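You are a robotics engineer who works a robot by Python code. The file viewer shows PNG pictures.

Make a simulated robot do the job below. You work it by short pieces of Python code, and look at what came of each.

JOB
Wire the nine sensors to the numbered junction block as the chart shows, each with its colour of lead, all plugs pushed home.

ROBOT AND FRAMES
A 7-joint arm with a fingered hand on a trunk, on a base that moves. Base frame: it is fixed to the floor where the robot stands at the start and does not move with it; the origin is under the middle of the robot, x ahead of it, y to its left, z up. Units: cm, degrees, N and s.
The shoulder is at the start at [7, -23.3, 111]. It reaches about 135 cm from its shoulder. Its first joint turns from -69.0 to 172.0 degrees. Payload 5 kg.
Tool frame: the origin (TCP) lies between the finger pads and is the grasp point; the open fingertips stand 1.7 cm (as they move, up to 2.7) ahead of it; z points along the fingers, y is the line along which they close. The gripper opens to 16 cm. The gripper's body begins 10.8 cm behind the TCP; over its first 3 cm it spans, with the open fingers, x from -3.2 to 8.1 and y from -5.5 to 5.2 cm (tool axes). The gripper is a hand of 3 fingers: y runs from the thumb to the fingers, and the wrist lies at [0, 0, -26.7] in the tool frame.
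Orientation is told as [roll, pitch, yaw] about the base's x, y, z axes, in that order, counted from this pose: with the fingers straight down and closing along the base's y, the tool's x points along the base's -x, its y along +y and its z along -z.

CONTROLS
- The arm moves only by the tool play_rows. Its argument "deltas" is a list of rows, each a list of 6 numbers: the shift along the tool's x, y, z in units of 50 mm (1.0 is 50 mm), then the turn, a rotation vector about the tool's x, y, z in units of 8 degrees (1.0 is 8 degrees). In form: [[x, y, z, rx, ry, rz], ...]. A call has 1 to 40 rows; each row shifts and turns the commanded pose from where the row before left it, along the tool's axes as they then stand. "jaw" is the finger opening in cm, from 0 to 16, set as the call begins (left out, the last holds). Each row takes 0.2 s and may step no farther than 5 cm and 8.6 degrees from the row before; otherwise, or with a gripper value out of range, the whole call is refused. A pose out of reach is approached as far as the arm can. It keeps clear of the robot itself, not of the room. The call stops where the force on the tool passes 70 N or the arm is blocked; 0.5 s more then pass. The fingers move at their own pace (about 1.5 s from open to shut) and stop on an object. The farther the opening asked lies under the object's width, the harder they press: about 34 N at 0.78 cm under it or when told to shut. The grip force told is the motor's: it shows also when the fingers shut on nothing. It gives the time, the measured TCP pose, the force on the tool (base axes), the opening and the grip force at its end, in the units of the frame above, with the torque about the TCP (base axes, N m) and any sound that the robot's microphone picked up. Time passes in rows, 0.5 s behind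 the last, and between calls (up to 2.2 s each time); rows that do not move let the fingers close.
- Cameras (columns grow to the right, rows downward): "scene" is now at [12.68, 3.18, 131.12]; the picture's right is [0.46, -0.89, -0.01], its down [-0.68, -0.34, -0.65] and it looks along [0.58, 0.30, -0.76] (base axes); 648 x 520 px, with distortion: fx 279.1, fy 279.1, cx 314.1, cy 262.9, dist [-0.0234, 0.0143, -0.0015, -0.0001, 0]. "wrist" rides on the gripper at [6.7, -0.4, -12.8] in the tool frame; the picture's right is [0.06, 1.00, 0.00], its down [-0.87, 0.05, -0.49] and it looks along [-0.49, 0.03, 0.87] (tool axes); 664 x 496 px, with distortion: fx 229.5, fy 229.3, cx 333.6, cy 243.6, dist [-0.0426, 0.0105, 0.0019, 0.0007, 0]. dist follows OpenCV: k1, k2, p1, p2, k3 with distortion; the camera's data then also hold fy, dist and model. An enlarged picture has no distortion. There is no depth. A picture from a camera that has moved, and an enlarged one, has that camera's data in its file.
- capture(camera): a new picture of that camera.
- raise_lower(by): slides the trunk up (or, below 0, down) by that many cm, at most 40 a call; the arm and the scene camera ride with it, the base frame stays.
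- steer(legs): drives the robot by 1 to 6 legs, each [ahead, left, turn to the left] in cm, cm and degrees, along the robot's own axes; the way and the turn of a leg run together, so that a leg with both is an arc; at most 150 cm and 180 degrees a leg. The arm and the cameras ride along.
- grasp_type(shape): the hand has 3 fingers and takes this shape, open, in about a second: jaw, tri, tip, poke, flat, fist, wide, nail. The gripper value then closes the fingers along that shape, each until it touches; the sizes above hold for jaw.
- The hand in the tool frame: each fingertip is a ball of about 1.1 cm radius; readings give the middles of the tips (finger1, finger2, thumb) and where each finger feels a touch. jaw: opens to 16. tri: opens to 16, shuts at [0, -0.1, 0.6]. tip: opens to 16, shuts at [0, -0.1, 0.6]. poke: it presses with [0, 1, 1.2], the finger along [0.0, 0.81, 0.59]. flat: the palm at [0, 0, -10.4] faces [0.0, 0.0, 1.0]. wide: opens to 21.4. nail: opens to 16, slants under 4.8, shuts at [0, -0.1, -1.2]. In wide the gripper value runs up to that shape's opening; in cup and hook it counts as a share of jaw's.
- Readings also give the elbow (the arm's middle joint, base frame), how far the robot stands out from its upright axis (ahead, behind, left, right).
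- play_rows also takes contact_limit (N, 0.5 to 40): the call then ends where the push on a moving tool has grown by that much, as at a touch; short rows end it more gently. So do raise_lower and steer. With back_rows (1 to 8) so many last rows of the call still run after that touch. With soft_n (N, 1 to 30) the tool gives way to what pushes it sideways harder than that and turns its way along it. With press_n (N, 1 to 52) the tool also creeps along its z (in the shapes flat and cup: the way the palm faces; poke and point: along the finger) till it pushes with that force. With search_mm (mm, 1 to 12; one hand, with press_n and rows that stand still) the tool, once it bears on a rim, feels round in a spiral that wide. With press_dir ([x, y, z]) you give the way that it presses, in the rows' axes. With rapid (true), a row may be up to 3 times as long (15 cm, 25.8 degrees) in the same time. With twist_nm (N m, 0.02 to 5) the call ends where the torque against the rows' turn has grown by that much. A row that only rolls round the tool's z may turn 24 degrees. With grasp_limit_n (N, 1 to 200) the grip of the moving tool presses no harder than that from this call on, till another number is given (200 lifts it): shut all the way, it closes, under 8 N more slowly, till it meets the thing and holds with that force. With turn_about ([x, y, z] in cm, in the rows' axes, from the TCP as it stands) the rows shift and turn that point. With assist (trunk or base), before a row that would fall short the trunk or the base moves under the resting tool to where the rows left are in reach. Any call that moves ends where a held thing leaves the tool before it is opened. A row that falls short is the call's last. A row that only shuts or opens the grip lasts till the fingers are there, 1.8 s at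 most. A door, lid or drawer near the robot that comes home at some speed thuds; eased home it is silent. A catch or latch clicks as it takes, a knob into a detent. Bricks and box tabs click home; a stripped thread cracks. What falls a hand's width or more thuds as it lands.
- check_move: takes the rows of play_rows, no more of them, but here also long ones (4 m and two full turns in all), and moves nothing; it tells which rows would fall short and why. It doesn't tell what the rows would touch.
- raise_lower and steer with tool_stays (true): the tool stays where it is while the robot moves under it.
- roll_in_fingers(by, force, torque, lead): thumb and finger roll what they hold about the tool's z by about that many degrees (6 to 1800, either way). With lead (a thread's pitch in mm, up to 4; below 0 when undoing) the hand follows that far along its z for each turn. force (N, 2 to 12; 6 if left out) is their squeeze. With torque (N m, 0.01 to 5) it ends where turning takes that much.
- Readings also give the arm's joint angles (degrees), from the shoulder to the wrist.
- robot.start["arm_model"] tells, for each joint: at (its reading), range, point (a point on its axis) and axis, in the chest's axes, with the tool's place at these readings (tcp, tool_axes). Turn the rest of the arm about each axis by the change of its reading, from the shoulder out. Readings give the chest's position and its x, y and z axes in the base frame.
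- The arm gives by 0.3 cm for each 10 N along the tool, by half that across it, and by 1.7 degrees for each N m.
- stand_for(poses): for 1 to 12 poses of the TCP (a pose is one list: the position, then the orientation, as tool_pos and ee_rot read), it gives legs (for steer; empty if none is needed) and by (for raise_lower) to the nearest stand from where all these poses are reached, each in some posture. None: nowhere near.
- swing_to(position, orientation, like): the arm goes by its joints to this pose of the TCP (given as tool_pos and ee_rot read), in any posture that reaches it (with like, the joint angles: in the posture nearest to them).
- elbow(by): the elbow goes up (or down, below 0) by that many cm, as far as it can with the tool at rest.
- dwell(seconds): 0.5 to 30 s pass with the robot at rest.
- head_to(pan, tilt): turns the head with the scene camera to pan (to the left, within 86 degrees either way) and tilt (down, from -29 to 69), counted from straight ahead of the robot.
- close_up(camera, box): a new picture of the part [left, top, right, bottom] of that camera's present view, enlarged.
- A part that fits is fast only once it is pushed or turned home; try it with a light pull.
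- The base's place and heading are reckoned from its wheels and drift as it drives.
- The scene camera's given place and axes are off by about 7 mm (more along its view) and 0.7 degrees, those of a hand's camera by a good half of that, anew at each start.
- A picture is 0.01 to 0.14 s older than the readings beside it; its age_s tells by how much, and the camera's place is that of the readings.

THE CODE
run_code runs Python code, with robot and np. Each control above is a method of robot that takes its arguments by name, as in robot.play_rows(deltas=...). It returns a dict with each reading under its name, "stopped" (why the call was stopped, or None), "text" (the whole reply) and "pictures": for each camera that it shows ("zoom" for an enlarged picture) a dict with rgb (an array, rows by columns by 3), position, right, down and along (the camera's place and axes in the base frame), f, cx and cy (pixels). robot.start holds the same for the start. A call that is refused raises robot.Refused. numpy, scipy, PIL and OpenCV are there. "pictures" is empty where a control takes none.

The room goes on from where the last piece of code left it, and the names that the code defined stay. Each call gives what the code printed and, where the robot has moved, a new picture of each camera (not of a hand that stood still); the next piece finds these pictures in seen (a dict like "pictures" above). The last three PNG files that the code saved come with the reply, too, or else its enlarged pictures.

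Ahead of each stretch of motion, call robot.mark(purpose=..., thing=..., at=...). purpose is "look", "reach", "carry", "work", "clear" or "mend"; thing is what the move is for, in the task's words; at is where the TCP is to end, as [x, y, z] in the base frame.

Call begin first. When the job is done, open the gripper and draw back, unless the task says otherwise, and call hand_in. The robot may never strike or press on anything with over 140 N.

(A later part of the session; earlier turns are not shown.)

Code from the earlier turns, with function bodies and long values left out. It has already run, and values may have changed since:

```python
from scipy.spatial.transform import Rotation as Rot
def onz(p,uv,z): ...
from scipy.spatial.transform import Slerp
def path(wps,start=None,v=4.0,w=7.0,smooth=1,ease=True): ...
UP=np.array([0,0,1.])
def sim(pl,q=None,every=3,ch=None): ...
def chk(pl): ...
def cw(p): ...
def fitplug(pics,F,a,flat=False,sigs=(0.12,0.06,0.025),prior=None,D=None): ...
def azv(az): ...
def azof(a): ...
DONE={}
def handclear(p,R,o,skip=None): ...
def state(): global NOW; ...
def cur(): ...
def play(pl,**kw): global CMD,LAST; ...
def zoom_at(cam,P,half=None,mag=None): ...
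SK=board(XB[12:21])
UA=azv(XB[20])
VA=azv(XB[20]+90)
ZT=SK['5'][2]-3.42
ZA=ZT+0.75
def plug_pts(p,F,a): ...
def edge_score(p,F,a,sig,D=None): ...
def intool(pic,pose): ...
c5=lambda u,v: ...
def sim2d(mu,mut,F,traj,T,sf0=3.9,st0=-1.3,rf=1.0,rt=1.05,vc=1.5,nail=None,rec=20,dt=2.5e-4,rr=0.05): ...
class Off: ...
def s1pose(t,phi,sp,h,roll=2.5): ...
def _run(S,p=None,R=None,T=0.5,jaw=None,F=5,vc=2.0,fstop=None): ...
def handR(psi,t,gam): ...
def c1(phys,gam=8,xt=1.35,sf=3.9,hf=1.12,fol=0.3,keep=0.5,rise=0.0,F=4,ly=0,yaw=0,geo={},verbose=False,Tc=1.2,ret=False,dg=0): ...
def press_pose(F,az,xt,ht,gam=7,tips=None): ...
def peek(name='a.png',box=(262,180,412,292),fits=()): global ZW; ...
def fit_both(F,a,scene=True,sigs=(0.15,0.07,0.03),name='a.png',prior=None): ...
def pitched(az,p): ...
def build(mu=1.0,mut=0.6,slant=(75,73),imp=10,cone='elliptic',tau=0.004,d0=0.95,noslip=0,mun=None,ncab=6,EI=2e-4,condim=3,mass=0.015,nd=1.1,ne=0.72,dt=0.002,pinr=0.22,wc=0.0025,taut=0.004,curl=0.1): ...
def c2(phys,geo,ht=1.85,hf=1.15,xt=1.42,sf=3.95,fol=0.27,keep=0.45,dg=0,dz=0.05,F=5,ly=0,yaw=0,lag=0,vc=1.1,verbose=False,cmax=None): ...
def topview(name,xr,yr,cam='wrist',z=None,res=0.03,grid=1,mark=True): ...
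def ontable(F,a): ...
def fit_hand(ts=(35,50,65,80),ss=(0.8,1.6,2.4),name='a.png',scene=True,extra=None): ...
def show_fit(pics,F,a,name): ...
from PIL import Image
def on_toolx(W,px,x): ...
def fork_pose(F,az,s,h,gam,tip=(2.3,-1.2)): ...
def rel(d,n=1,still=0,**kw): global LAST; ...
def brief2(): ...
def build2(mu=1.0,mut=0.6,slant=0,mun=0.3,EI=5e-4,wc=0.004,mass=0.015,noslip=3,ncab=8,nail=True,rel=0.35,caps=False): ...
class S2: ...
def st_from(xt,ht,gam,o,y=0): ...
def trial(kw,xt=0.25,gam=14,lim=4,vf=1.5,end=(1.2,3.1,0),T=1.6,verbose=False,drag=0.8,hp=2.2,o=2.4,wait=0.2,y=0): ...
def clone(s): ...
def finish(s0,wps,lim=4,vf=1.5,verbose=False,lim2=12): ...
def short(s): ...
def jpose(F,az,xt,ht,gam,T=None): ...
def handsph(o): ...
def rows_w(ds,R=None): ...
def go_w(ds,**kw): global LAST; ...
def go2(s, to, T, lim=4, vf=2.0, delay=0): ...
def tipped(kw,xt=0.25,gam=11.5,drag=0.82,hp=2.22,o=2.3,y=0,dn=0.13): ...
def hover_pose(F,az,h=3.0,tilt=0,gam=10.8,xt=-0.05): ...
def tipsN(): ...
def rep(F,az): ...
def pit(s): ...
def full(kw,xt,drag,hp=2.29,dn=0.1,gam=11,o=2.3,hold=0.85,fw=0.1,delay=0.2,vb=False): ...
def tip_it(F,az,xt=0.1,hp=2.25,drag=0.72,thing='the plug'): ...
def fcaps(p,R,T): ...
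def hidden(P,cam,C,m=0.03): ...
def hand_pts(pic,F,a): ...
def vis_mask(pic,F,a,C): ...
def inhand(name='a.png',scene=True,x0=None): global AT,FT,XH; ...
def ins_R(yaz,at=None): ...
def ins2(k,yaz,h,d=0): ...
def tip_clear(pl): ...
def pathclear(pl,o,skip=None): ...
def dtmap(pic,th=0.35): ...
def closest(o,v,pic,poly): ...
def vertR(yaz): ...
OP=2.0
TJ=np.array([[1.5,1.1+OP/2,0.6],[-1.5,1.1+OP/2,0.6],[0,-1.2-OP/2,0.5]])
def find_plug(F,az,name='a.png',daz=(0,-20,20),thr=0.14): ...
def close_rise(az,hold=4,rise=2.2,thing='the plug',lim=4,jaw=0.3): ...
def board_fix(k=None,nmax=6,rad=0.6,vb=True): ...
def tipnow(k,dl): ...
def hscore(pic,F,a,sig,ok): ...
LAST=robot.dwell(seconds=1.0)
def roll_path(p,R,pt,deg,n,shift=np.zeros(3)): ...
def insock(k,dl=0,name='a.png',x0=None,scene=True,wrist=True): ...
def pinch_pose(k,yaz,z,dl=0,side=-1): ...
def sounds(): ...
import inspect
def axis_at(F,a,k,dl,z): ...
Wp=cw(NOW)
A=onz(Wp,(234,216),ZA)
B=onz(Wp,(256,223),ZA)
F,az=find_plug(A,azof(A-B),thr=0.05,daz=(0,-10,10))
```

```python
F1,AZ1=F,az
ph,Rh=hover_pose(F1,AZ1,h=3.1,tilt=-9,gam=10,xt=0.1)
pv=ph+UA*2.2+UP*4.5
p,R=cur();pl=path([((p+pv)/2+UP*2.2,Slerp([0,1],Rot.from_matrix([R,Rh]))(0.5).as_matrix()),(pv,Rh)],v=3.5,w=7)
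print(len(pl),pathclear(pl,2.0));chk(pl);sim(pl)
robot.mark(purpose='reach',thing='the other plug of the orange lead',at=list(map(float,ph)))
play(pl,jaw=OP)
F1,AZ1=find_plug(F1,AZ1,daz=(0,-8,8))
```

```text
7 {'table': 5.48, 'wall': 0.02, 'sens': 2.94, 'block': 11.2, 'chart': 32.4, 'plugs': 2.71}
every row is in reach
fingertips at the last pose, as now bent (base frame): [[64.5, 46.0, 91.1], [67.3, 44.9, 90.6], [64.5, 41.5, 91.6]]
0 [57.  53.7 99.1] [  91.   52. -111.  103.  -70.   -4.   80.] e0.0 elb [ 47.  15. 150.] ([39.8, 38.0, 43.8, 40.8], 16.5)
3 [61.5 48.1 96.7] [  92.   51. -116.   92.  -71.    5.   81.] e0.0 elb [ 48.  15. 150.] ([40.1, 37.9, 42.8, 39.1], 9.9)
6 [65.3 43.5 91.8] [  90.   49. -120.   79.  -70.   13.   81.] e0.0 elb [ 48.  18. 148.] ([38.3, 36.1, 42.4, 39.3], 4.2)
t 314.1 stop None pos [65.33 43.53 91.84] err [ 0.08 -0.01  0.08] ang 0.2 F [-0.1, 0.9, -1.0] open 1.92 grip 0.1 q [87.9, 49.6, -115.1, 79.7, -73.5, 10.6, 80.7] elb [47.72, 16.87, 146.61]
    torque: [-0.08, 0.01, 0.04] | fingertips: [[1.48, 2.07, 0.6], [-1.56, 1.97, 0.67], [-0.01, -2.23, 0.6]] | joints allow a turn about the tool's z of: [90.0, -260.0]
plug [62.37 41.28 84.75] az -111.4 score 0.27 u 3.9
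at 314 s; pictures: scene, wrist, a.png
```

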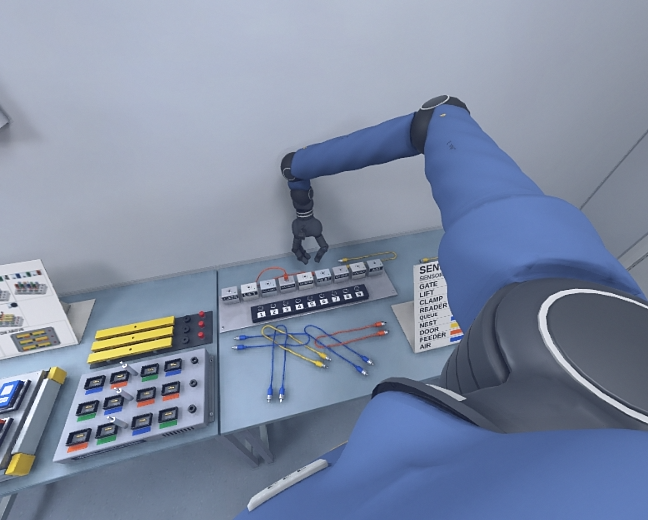

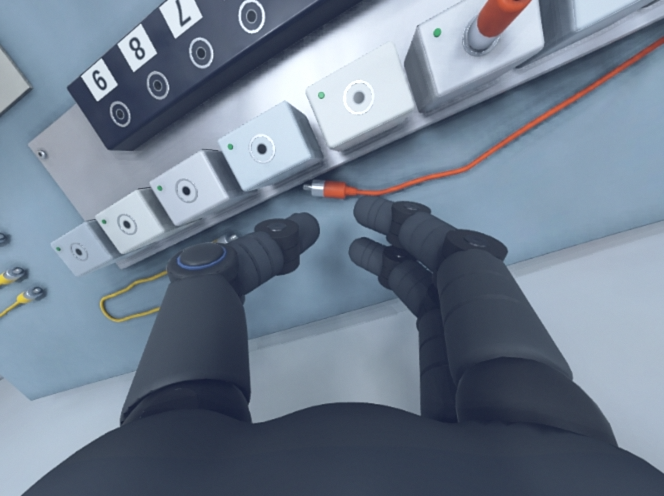

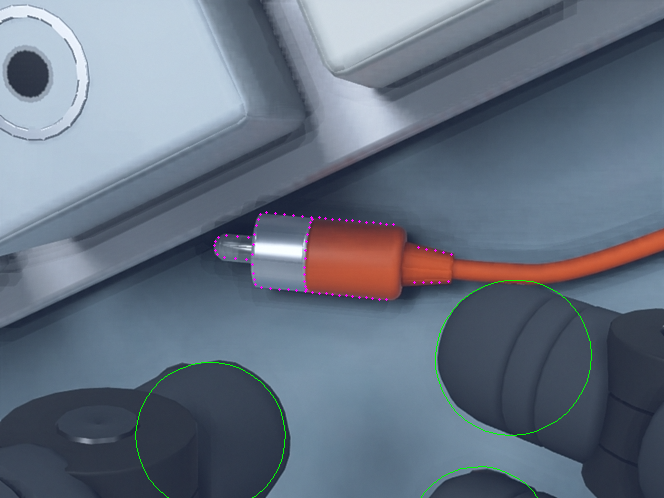

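```python
ph,Rh=hover_pose(F1,AZ1,h=3.1,tilt=-9,gam=10,xt=0.1)
p,R=cur();pl=path([(ph+UA*0.5+UP*2,Rh),(ph,Rh)],v=2.0,w=7);print(pathclear(pl,2.0))
play(pl,contact_limit=6)
try: F1,AZ1=find_plug(F1,AZ1,daz=(0,),thr=0.2)
except RuntimeError: print('hidden')
rep(F1,AZ1)
if LAST['stopped'] is None:
    ok=tip_it(F1,AZ1,thing='the orange plug');print(ok)
    peek_=cw(zoom_at('wrist',[F1+azv(AZ1)*2,F1-azv(AZ1)*5],mag=4.5));Image.fromarray(peek_['rgb'].astype(np.uint8)).save('b.png')
```

```text
{'table': 0.98, 'wall': -0.12, 'sens': 0.45, 'block': 9.24, 'chart': 32.79, 'plugs': 6.69}
t 316.6 stop None pos [63.11 43.16 87.12] err [-0.07 -0.11 -0.13] ang 0.4 F [0.3, 1.3, 0.0] open 1.92 grip 0.0 q [84.0, 49.8, -114.7, 80.6, -70.1, 8.3, 81.2] elb [47.13, 16.76, 144.04]
    torque: [0.0, 0.0, 0.03] | fingertips: [[1.48, 2.07, 0.6], [-1.56, 1.97, 0.67], [-0.01, -2.23, 0.6]] | joints allow a turn about the tool's z of: [90.0, -260.0]
plug [62.3  41.1  84.75] az -111.6 score 0.21 u 3.8
  ahead [-4.19 -4.22  0.03] side [-1.66  1.3  -0.02] h [2.47 2.   2.96]
t 318.1 None h [1.86 1.32 2.25] p [62.92 42.6  86.51] F [1.2, -0.1, 2.6] op 1.95 0.0 tips [[1.48, 2.07, 0.6], [-1.56, 1.97, 0.67], [-0.01, -2.23, 0.6]] touch [None, None, [-0.2, -1.67, 1.45]]
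  ahead [-3.59 -3.62  0.63] side [-1.63  1.34  0.01] h [1.86 1.38 2.34]
True
at 319 s; pictures: scene, wrist, a.png, b.png
```

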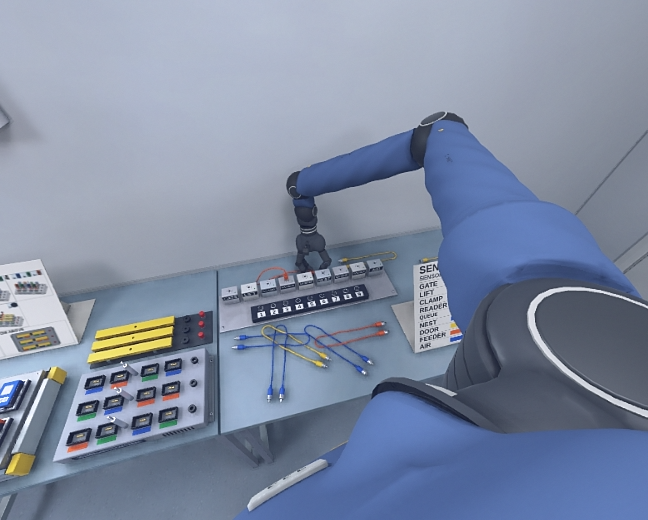

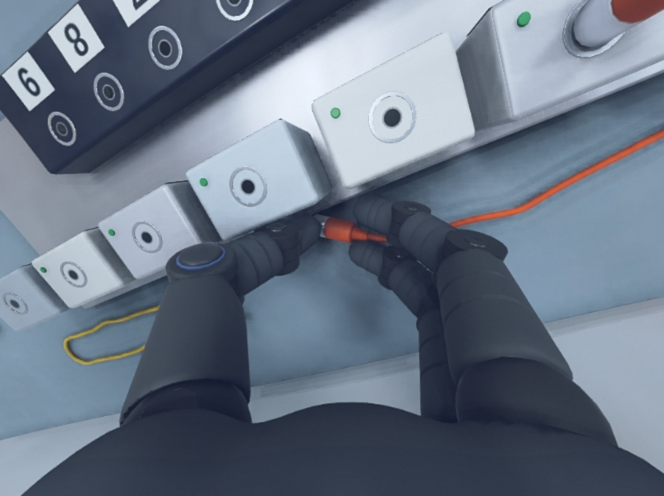

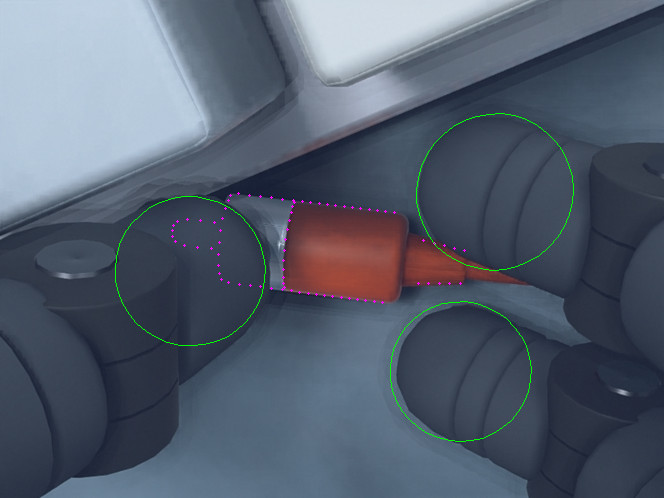

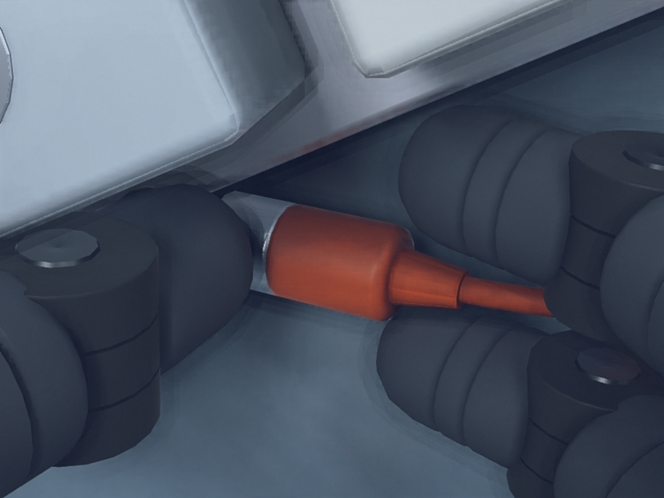

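```python
def close_rise(az,hold=4,rise=2.2,thing='the plug',lim=4,jaw=0.3,drift=np.zeros(3)):
    a=azv(az);robot.mark(purpose='reach',thing=thing,at=list(map(float,cur()[0]+UP*rise)))
    rows=[a*0.12/hold]*hold+[UP*0.3+a*0.05]+[(UP*(rise-0.3)+a*0.3)/4+drift*k for k in (0,0.1,0.4,0.5)]+[a*0]*2
    go_w(rows,jaw=jaw,grasp_limit_n=lim);brief2()
close_rise(AZ1,thing='the orange plug',drift=UA*0.4)
inhand(scene=False)
```

```text
t 324.1 stopped in row 8: the held thing left the tool; the commanded pose is now the measured one h [3.03 2.39 3.02] p [62.89 42.42 87.33] F [0.7, 0.7, -0.7] op 0.09 4.6 tips [[1.49, 0.57, 0.47], [-1.51, 1.54, 0.49], [0.0, -0.87, 0.45]] touch None
in hand: s_f 2.75 d 0.06 pitch 70.8 side 0.00 tilt -1.2 scene shift [0.02 0.01] score 0.06 | F [-0.06  0.09  3.06] s [2.63 2.87 2.15]
at 324 s; pictures: scene, wrist, a.png
```

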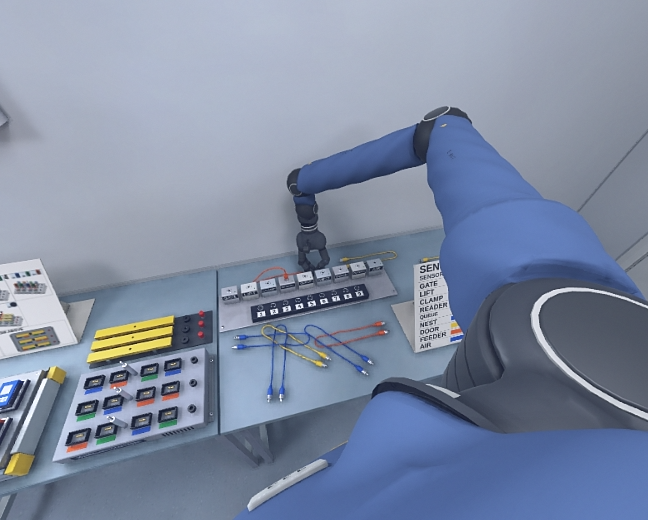

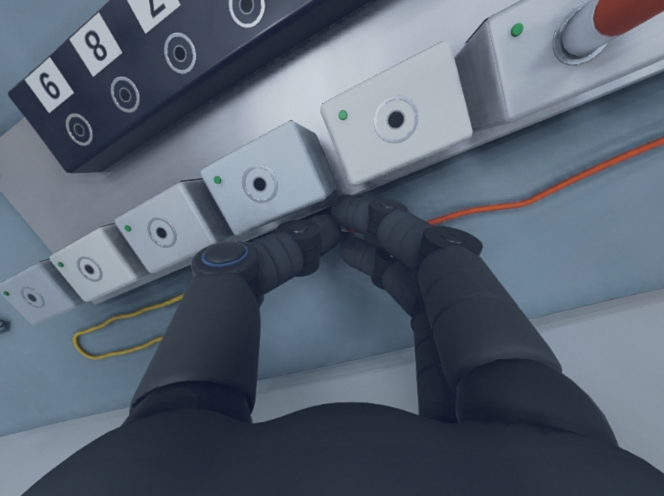

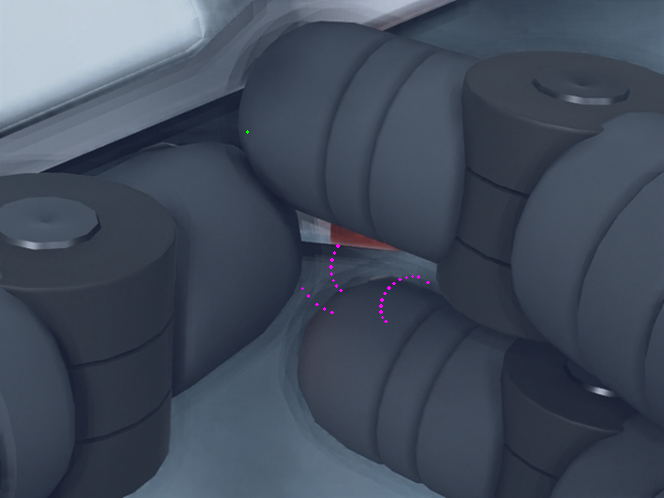

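```python
p,R=cur();robot.mark(purpose='mend',thing='the orange plug that dropped back',at=list(map(float,p+UP*1.2+UA*1.0)))
go_w([UP*0.6+UA*0.3,UP*0.4+UA*0.4,UP*0.2+UA*0.3,0*UP],jaw=OP);brief2()
F1,AZ1=find_plug(F1,AZ1,daz=(0,-12,12),thr=0.1)
Image.fromarray(NOW['rgb'].astype(np.uint8)).resize((1328,992),Image.BICUBIC).save('w.png')
```

```text
t 325.0 None h [3.96 3.36 4.38] p [63.83 42.53 88.55] F [0.0, -0.1, -0.2] op 1.91 0.1 tips [[1.61, 2.05, 0.57], [-1.49, 1.98, 0.68], [0.03, -2.23, 0.51]] touch None
plug [62.4  41.94 84.75] az -111.0 score 0.18 u 4.0
at 325 s; pictures: scene, wrist, a.png, w.png
```

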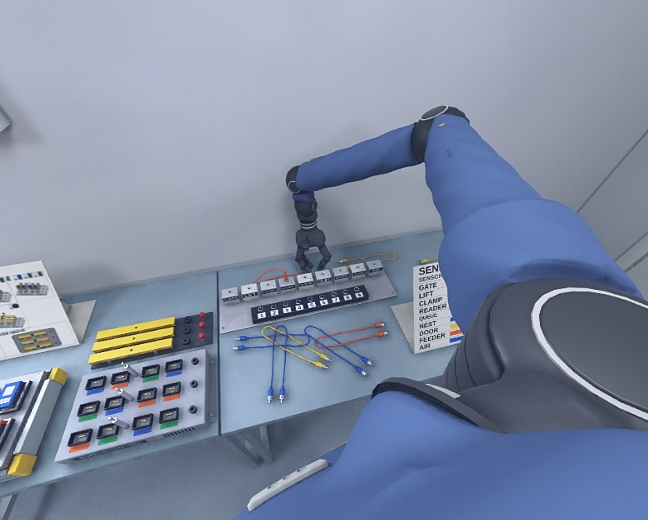

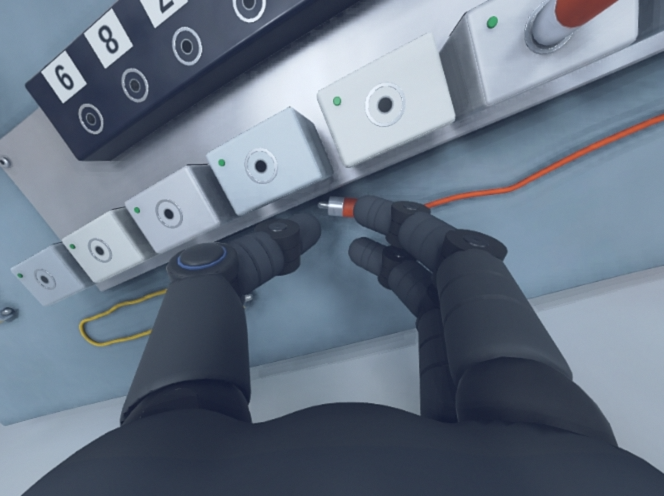

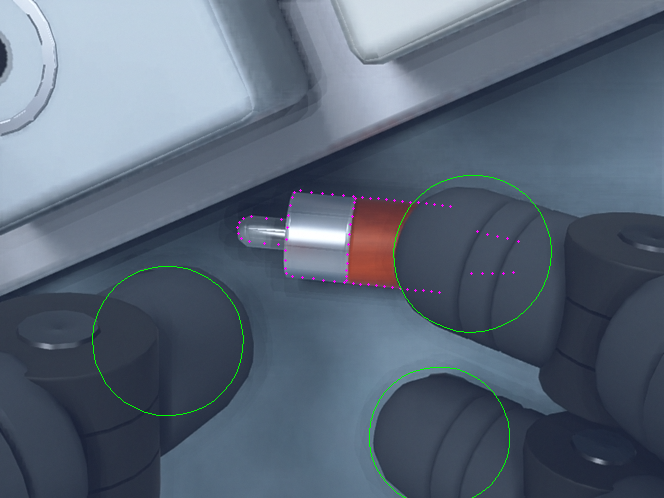

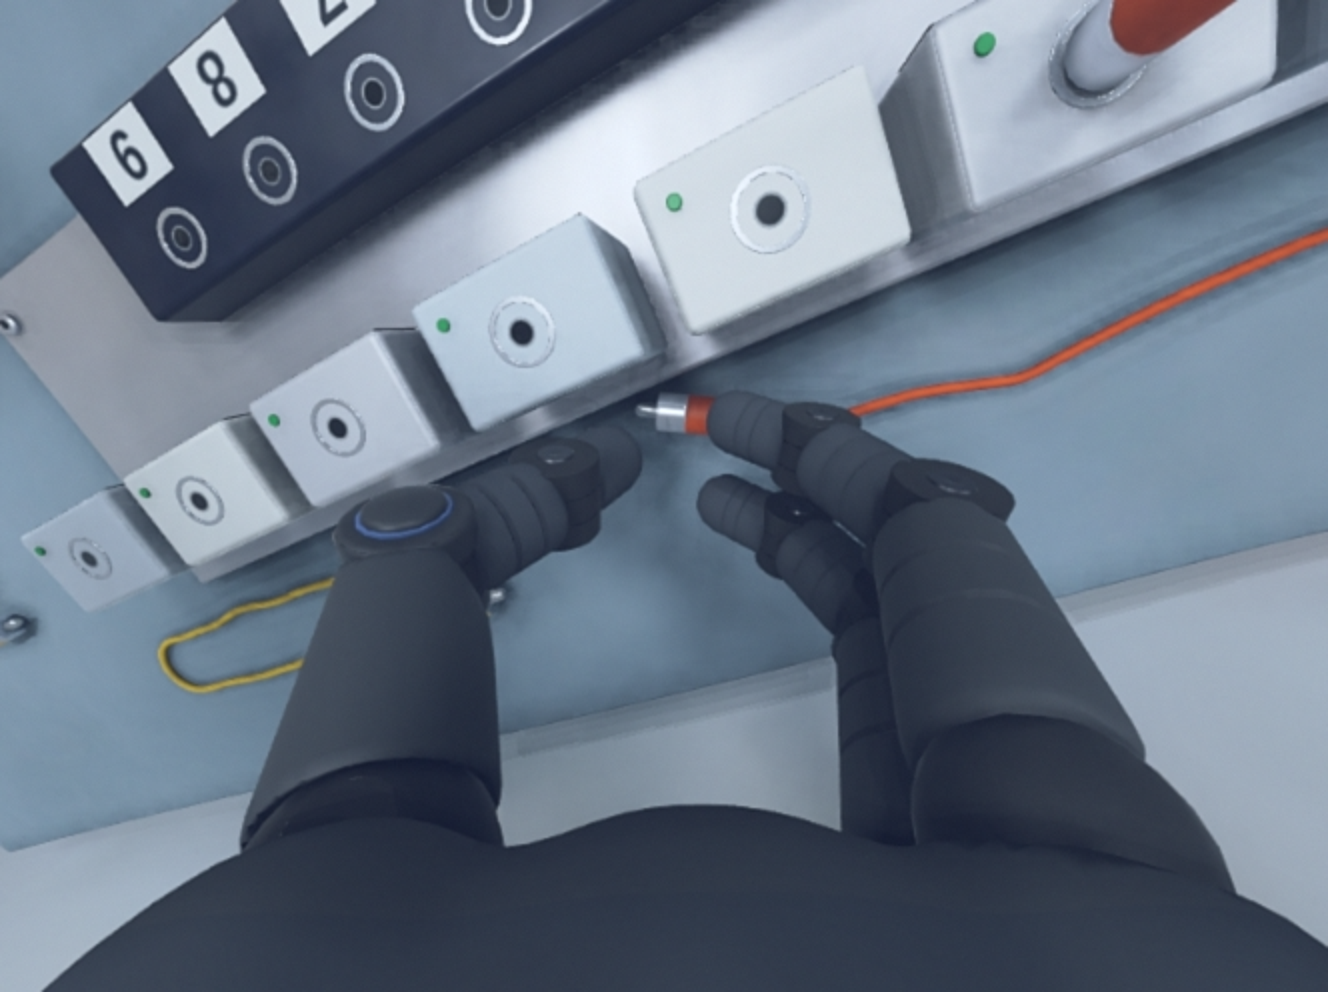

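```python
for tl,gam,h,xt in ((-11,6.5,2.15,1.0),(-13,6,2.15,1.0),(-15,5,2.15,0.95),(-13,5,2.1,0.95)):
    p,R=hover_pose(F1,AZ1,h=h,tilt=tl,gam=gam,xt=xt);print(tl,gam,handclear(p,R,2.0),(TJ@R.T+p)[:,2]-ZT,(p-R[:,2]*26.7-SK['QUEUE'])@UA)
# plate edge and thickness
Wp=cw(NOW)
for px in ((333,190),(250,233),(480,124)):
    for z in (ZT,ZT+0.4,ZT+0.8): print(px,z,round(float((onz(Wp,px,z)-SK['QUEUE'])@UA),2),end=' | ')
    print()
for px in ((430,207),(470,195),(510,188),(560,163),(660,119)):
    X=onz(Wp,px,ZT+0.22);print(np.round(X,1),round(float((X-SK['QUEUE'])@UA),1),round(float((X-SK['QUEUE'])@VA),1))
```

```text
-11 6.5 {'table': 0.24, 'wall': 2.37, 'sens': 0.02, 'block': 8.91, 'chart': 32.0, 'plugs': 6.84} [1.96 1.39 2.15] 10.232350609141083
-13 6 {'table': 0.22, 'wall': 1.66, 'sens': 0.11, 'block': 8.93, 'chart': 32.09, 'plugs': 7.05} [2.05 1.37 2.15] 10.94059762161795
-15 5 {'table': 0.25, 'wall': 1.03, 'sens': 0.21, 'block': 8.95, 'chart': 32.11, 'plugs': 7.27} [2.18 1.4  2.15] 11.565070457738432
-13 5 {'table': 0.25, 'wall': 1.84, 'sens': 0.1, 'block': 8.95, 'chart': 31.9, 'plugs': 7.08} [2.07 1.4  2.1 ] 10.757562747795038
(333, 190) 83.99632177294679 3.05 | (333, 190) 84.39632177294679 3.03 | (333, 190) 84.79632177294678 3.0 | 
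(250, 233) 83.99632177294679 3.63 | (250, 233) 84.39632177294679 3.59 | (250, 233) 84.79632177294678 3.56 | 
(480, 124) 83.99632177294679 2.77 | (480, 124) 84.39632177294679 2.75 | (480, 124) 84.79632177294678 2.74 | 
[64.6 49.3 84.2] 7.1 1.6
[64.4 52.3 84.2] 7.3 4.6
[64.6 55.  84.2] 7.8 7.3
[63.7 58.3 84.2] 7.3 10.6
[62.5 63.7 84.2] 6.8 16.1
at 325 s; pictures: none, as the robot has not moved
```

```python
a=azv(AZ1);pg,Rg=hover_pose(F1,AZ1,h=2.13,tilt=-12,gam=6.3,xt=1.0);b=-azv(AZ1-6)
pl=path([(pg+UP*1.0+UA*0.1,Rg),(pg,Rg)],v=0.7,w=3);print(pathclear(pl,2.0))
pl2=pl+[(pg+b*t,Rg) for t in (0.3,0.8,1.4,2.0,2.5,2.8)]
robot.mark(purpose='mend',thing='push the orange plug clear of the sensors',at=list(map(float,pl2[-1][0])))
play(pl2,contact_limit=7);brief2()
try: F2,AZ2=find_plug(F1+b*2.6,AZ1,daz=(0,-12,12),thr=0.1)
except RuntimeError: pass
```

```text
{'table': 0.21, 'wall': 1.51, 'sens': 0.07, 'block': 8.93, 'chart': 31.98, 'plugs': 6.94}
t 327.7 stop None pos [64.29 45.41 86.33] err [ 0.12 -0.15 -0.09] ang 0.4 F [-0.7, -1.5, 2.8] open 2.07 grip 0.0 q [82.3, 48.9, -113.6, 77.1, -67.0, 11.6, 79.0] elb [47.19, 17.53, 143.24]
    torque: [-0.03, -0.06, -0.02] | fingertips: [[1.61, 2.05, 0.57], [-1.49, 1.98, 0.68], [0.03, -2.23, 0.51]] | touch: [-, [-2.11, 1.75, 1.86], [-0.04, -1.73, 1.38]] | joints allow a turn about the tool's z of: [100.0, -260.0]
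t 327.7 None h [1.94 1.21 2.03] p [64.28 45.41 86.33] F [-0.7, -1.5, 2.8] op 2.07 0.0 tips [[1.61, 2.05, 0.57], [-1.49, 1.98, 0.68], [0.03, -2.23, 0.51]] touch [None, [-2.11, 1.75, 1.86], [-0.04, -1.73, 1.38]]
plug [63.54 44.35 84.75] az -111.4 score 0.22 u 5.4
at 328 s; pictures: scene, wrist, a.png
```

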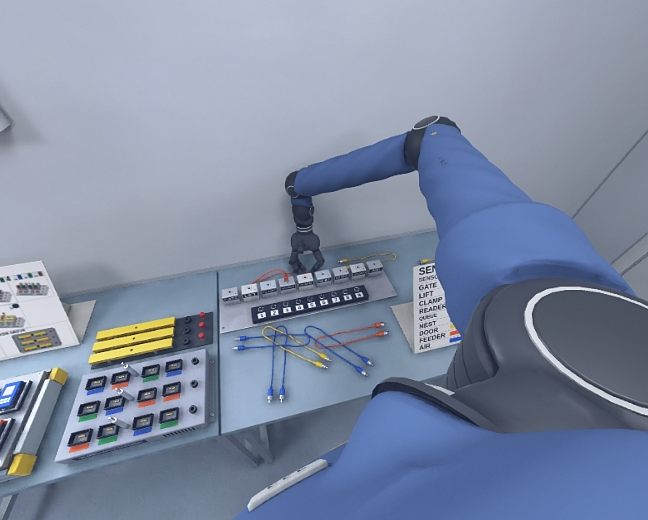

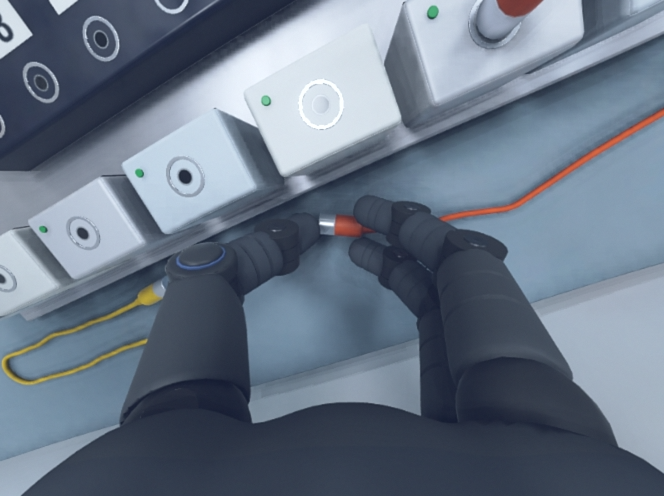

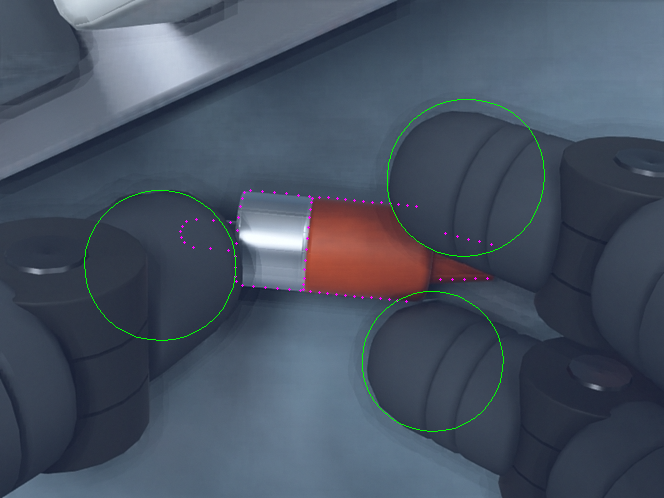

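```python
F1,AZ1=F2,AZ2;a=azv(AZ1)
ph,Rh=hover_pose(F1,AZ1,h=3.1,tilt=0,gam=11.5,xt=0.1);p,R=cur()
pl=path([(p+UP*0.8+a*0.15,R),(ph,Rh)],v=0.8,w=4);print(pathclear(pl,2.0),handclear(*hover_pose(F1,AZ1,h=2.15,gam=11.5,xt=1.0),2.0))
robot.mark(purpose='reach',thing='the other plug of the orange lead',at=list(map(float,ph)))
play(pl)
F1,AZ1=find_plug(F1,AZ1,daz=(0,),thr=0.15);rep(F1,AZ1)
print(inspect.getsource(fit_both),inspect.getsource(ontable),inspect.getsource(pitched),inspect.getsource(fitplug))
```

```text
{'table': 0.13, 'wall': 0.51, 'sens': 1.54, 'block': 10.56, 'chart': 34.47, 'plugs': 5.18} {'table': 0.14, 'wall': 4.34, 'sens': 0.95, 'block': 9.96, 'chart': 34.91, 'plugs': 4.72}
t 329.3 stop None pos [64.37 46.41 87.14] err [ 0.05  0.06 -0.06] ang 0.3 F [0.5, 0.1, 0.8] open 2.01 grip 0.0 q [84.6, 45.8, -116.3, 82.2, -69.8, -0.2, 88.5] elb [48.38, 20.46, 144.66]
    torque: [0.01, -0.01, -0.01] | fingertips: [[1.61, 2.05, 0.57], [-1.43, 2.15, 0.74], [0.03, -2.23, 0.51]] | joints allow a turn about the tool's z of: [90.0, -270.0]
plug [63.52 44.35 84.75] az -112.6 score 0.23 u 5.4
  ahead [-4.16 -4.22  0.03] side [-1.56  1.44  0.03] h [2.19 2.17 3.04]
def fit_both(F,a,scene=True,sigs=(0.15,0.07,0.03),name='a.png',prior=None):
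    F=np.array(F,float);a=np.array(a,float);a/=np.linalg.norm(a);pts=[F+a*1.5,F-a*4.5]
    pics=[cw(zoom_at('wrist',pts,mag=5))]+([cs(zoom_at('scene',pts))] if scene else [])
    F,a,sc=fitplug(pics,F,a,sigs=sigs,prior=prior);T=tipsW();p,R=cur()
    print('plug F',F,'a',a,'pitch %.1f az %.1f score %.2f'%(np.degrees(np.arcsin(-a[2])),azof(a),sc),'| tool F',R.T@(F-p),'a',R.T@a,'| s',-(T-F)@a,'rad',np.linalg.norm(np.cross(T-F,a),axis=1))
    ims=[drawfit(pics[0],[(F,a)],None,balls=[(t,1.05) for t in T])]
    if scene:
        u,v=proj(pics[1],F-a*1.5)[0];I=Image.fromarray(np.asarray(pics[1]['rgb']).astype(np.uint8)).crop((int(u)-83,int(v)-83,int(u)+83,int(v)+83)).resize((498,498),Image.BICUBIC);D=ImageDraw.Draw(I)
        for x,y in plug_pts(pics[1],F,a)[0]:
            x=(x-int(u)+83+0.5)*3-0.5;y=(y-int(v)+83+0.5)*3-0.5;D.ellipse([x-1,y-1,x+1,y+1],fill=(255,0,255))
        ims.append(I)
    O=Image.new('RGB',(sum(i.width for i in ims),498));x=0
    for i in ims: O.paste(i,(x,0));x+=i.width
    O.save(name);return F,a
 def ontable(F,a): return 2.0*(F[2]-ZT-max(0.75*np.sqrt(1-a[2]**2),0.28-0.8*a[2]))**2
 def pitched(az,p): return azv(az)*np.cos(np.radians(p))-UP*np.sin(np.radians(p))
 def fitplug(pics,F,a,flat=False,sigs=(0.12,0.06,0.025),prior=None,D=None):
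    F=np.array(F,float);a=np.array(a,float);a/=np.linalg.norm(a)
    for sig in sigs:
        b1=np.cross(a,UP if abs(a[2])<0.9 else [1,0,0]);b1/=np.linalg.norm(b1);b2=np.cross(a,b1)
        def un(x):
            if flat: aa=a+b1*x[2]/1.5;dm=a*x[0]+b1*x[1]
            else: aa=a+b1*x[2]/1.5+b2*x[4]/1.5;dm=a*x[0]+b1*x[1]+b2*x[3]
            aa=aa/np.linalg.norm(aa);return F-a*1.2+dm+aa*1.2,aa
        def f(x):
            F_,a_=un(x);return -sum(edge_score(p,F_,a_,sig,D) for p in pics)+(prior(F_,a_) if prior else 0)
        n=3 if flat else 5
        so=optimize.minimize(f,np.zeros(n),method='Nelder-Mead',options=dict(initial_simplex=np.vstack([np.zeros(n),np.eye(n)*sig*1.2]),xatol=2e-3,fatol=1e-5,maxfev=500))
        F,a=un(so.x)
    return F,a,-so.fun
at 329 s; pictures: scene, wrist, a.png
```

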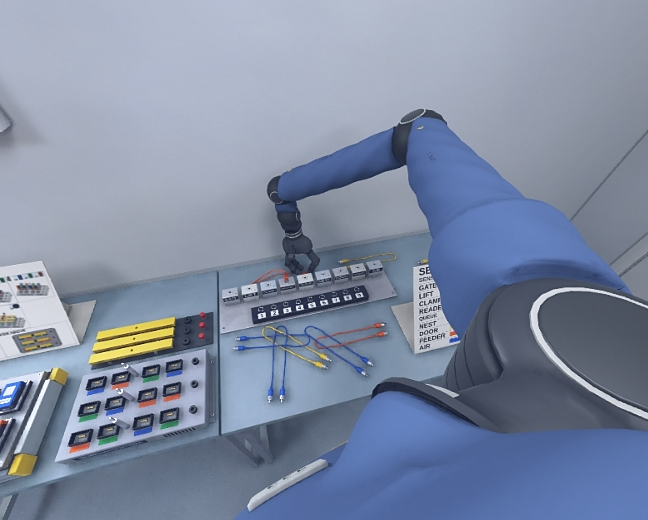

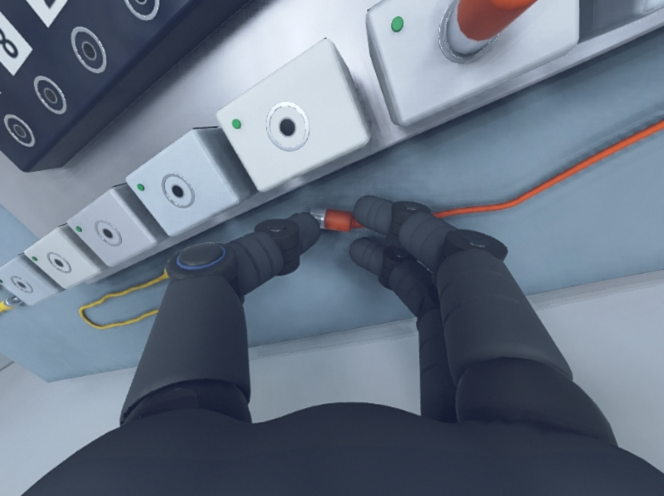

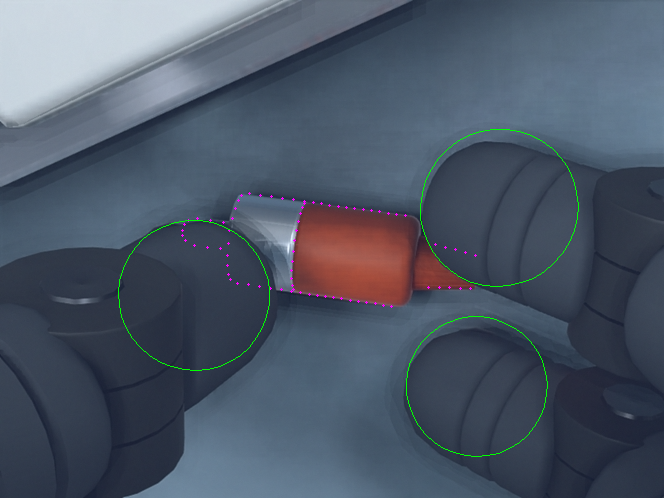

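```python
def tipped_fit(F,az,scene=False):
    Ft,at=fit_both(F+azv(az)*0.3,pitched(az,27),scene=scene,prior=ontable,sigs=(0.15,0.07,0.03))
    p,R=cur();x0=(R.T@(Ft-p))[0];x1=(R.T@(Ft-at*2.7-p))[0];print('tool x of face %.2f, of rear %.2f'%(x0,x1));return Ft,at,x0,x1
ok=tip_it(F1,AZ1,thing='the orange plug');print(ok)
Ft,at,x0,x1=tipped_fit(F1,AZ1)
```

```text
t 330.9 None h [1.47 1.27 2.3 ] p [63.96 45.66 86.39] F [0.1, 0.4, 0.7] op 1.91 0.1 tips [[1.61, 2.05, 0.57], [-1.43, 2.15, 0.74], [0.12, -2.34, 0.52]] touch [None, None, [0.06, -1.47, 1.48]]
  ahead [-3.3  -3.36  0.88] side [-1.64  1.36 -0.06] h [1.43 1.42 2.29]
True
plug F [63.43 44.35 84.67] a [-0.39 -0.81 -0.44] pitch 25.9 az -115.4 score 0.25 | tool F [ 0.   -1.09  1.95] a [ 0.06 -0.81  0.59] | s [ 3.25  3.4  -0.18] rad [1.94 1.55 1.89]
tool x of face 0.00, of rear -0.15
at 331 s; pictures: scene, wrist, a.png
```

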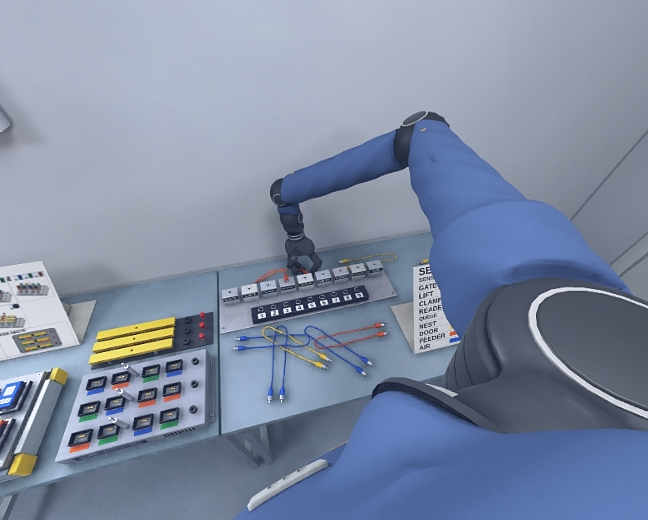

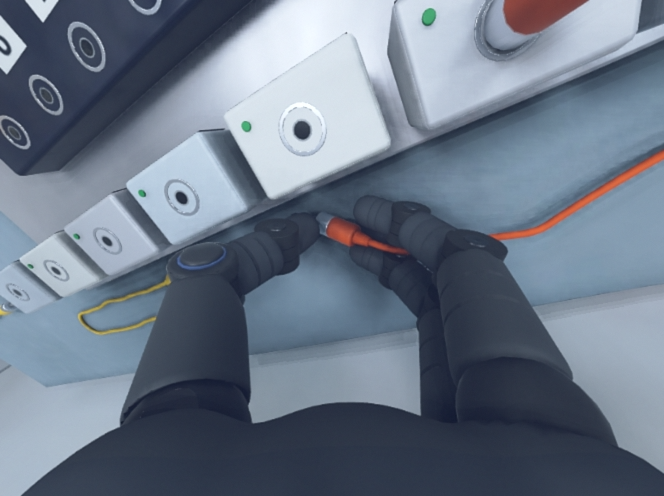

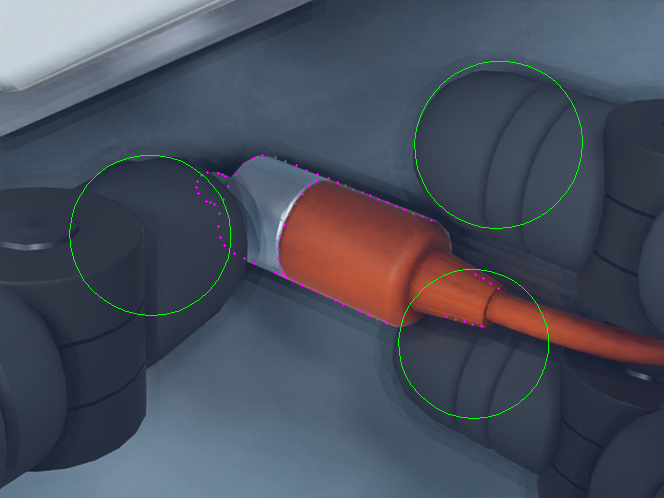

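```python
close_rise(AZ1,thing='the orange plug')
if LAST['stopped'] is None: inhand(scene=False)
```

```text
t 333.3 None h [3.71 3.54 4.32] p [63.72 45.24 88.44] F [-0.56, -0.04, -0.26] op 0.86 3.3 tips [[1.42, 0.37, 0.68], [-1.52, 1.62, 0.62], [0.04, -1.7, 0.43]] touch [[0.67, 0.7, 0.33], [-0.8, 1.1, 0.34], [-0.06, -0.81, 1.03]]
in hand: s_f 2.26 d 0.69 pitch 58.0 side -0.00 tilt 1.5 scene shift [-0.01 -0.09] score 0.27 | F [ 0.06 -0.78  2.2 ] s [1.87 2.66 1.02]
at 334 s; pictures: scene, wrist, a.png
```

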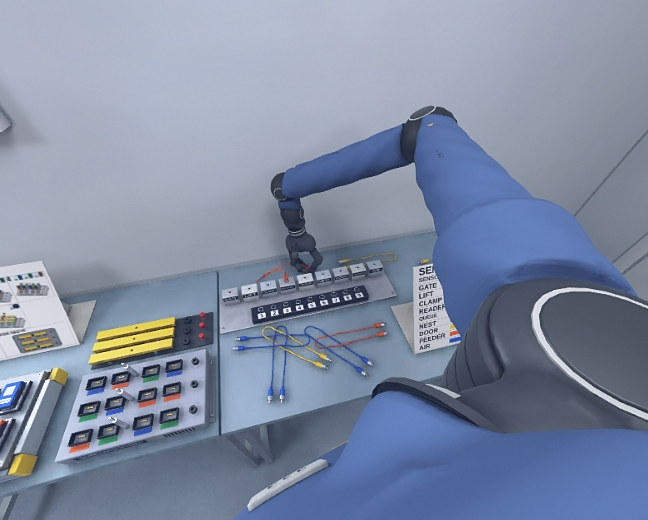

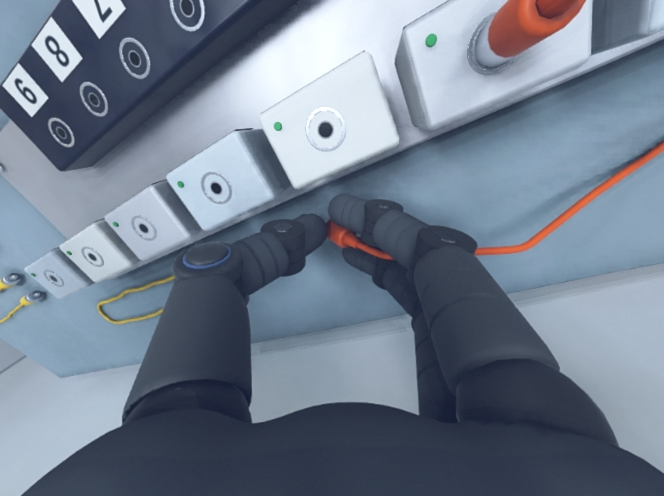

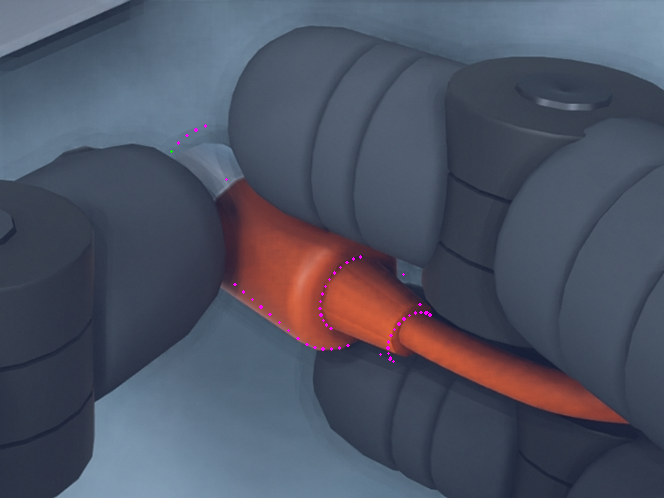

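```python
def slerp(Ra,Rb,t): return Slerp([0,1],Rot.from_matrix([Ra,Rb]))(t).as_matrix()
def Fpose(Fw,R): return np.array(Fw,float)-R@FT,R
p,R=cur();Fw=p+R@FT;H=ins2('7',38,2.8);S=SK['7']
w1=Fpose([Fw[0]+0.3,Fw[1],91.0],slerp(R,H[1],0.15));w2=Fpose([Fw[0]-1.5,Fw[1]-1.5,93.8],slerp(R,H[1],0.35));w3=Fpose(np.r_[(S+UA*4)[:2],93.6],slerp(R,H[1],0.8))
pl=path([w1,w2,w3,H],v=2.0,w=4.5);print(len(pl),pathclear(pl,0.8),tip_clear(pl));chk(pl);sim(pl,every=4)
robot.mark(purpose='carry',thing='orange plug to port 7',at=list(map(float,H[0])))
play(pl);brief2()
if LAST['stopped'] is None: inhand(x0=XH);dl,do=board_fix('7');print(tipnow('7',dl))
```

```text
15 {'table': 2.42, 'wall': 4.55, 'sens': 1.29, 'block': 2.66, 'chart': 8.92, 'plugs': 5.66} 2.23
every row is in reach
fingertips at the last pose, as now bent (base frame): [[49.9, 38.3, 92.2], [52.5, 36.5, 92.9], [49.3, 35.9, 91.3]]
0 [63.7 45.2 88.4] [  85.   48. -117.   84.  -70.   -0.   88.] e0.0 elb [ 48.  19. 145.] ([36.2, 34.0, 41.7, 39.9], 8.1)
4 [63.1 44.2 94.4] [  89.   57. -114.   96.  -66.   -5.   97.] e0.0 elb [ 46.  10. 148.] ([38.7, 34.1, 37.3, 35.6], 12.4)
8 [58.2 40.3 96. ] [  85.   72. -109.  112.  -55.  -17.  103.] e0.0 elb [ 38.  -2. 147.] ([37.8, 27.8, 26.2, 25.5], 19.8)
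12 [52.4 37.  94.3] [  73.   83. -107.  123.  -33.  -30.  101.] e0.0 elb [ 30. -10. 146.] ([39.3, 18.2, 16.0, 15.7], 28.0)
14 [50.2 36.6 92.5] [  67.   85. -108.  125.  -21.  -34.   97.] e0.0 elb [ 28. -12. 146.] ([39.4, 14.1, 13.2, 13.8], 30.9)
t 339.2 stop None pos [50.28 36.43 92.43] err [ 0.05 -0.18 -0.05] ang 0.3 F [0.2, 0.1, -0.1] open 0.47 grip 2.7 q [75.2, 84.2, -116.0, 125.1, -21.2, -35.0, 98.1] elb [28.4, -11.19, 145.94]
    torque: [0.03, 0.02, 0.02] | fingertips: [[1.42, 0.28, 0.49], [-1.48, 1.37, 0.54], [-0.09, -1.56, 0.4]] | touch: [[0.64, 0.41, 0.36], [-0.73, 1.03, 0.39], [-0.11, -0.54, 0.92]] | joints allow a turn about the tool's z of: [70.0, -270.0]
t 339.2 None h [8.13 8.75 7.28] p [50.28 36.43 92.44] F [0.2, 0.1, -0.1] op 0.47 2.7 tips [[1.42, 0.28, 0.49], [-1.48, 1.37, 0.54], [-0.09, -1.56, 0.4]] touch [[0.64, 0.41, 0.36], [-0.73, 1.03, 0.39], [-0.11, -0.54, 0.92]]
in hand: s_f 2.43 d 0.46 pitch 63.3 side -0.02 tilt -1.2 scene shift [-0.12 -0.02] score 0.29 | F [-0.07 -0.68  2.48] s [2.24 2.62 1.46]
board [ 0.02 -0.08 -0.05] {'7': 0.01, '6': 0.01, '5': 0.01, '4': 0.01, 'DOOR': 0.01, 'QUEUE': 0.02} own (array([ 0.03, -0.08, -0.05]), 19771) [('7', 19771), ('6', 31581), ('5', 35765), ('4', 40940), ('DOOR', 8095), ('QUEUE', 12021)]
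(array([ 0.41, -0.04,  1.69]), array([ 0.1 ,  0.01, -0.99]))
at 347 s; pictures: scene, wrist, a.png
```

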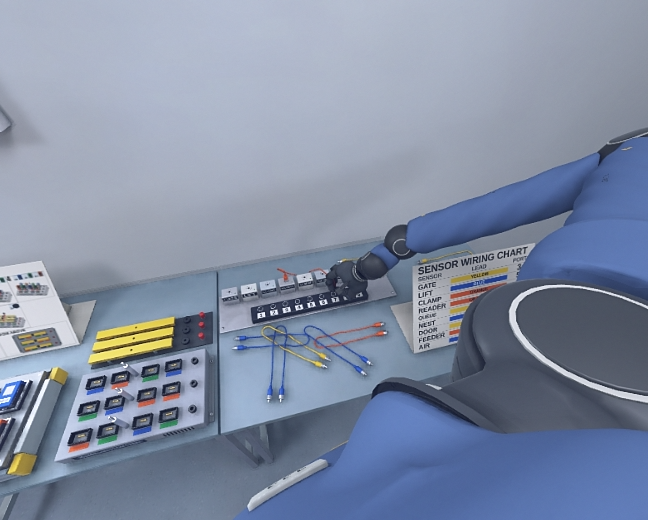

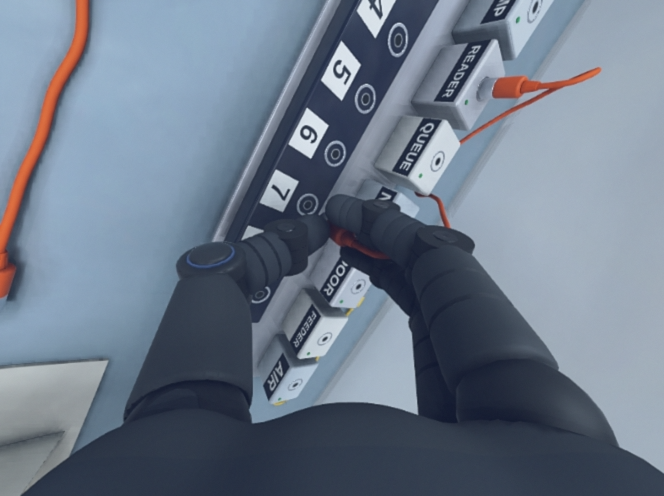

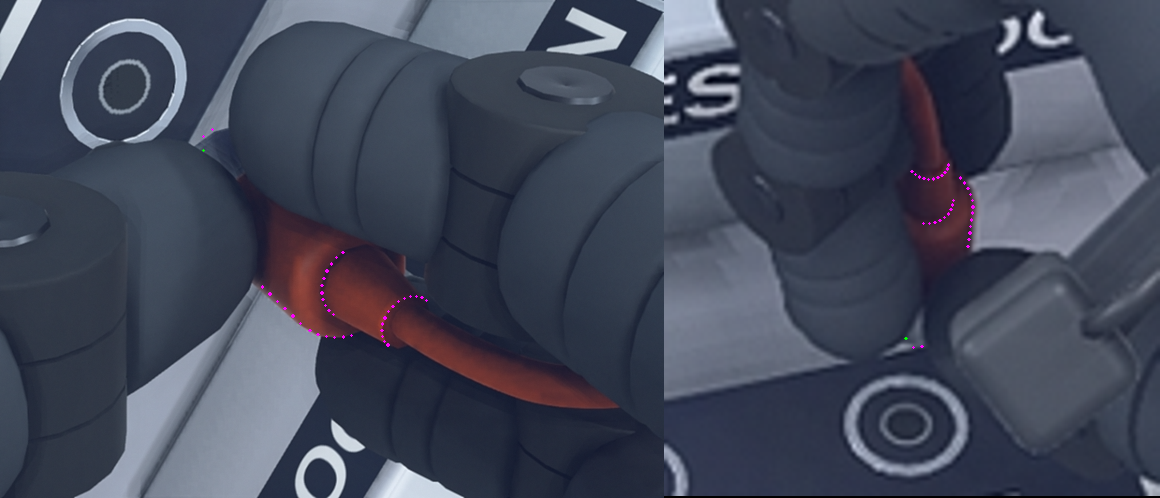

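```python
A=ins2('7',38,1.3,dl);B=ins2('7',38,0.38,dl)
pl=path([A],v=0.7,w=3,ease=False)+[A]+path([B],start=A,v=0.25,ease=False)[1:]+[B]*2
robot.mark(purpose='work',thing='start the orange plug in port 7',at=list(map(float,B[0])))
play(pl,contact_limit=4);brief2();print(tipnow('7',dl))
inhand(x0=XH);print(tipnow('7',dl))
```

```text
t 351.4 stop None pos [50.28 36.67 90.44] err [0.04 0.14 0.19] ang 0.4 F [0.5, -1.0, 1.0] open 0.49 grip 3.5 q [75.4, 82.1, -115.0, 121.9, -27.1, -29.7, 102.6] elb [30.09, -10.13, 145.64]
    mean force: [-0.03, -0.33, 0.46] | torque: [-0.05, -0.01, 0.02] | fingertips: [[1.53, 0.23, 0.45], [-1.48, 1.37, 0.54], [0.03, -1.43, 0.42]] | touch: [[0.67, 1.03, -0.14], [-0.7, 1.06, 0.42], [0.02, -0.63, 1.02]] | joints allow a turn about the tool's z of: [70.0, -270.0]
t 351.4 None h [6.17 6.55 5.41] p [50.28 36.67 90.43] F [-0.03, -0.33, 0.46] op 0.49 3.5 tips [[1.53, 0.23, 0.45], [-1.48, 1.37, 0.54], [0.03, -1.43, 0.42]] touch [[0.67, 1.03, -0.14], [-0.7, 1.06, 0.42], [0.02, -0.63, 1.02]]
(array([ 0.07,  0.14, -0.38]), array([ 0.01,  0.  , -1.  ]))
in hand: s_f 2.14 d 0.16 pitch 58.0 side -0.05 tilt -0.7 scene shift [-0.04  0.02] score 0.27 | F [-0.07 -0.47  2.22] s [1.89 2.38 1.02]
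(array([ 0.05,  0.13, -0.05]), array([-0.07, -0.05, -1.  ]))
at 351 s; pictures: scene, wrist, a.png
```

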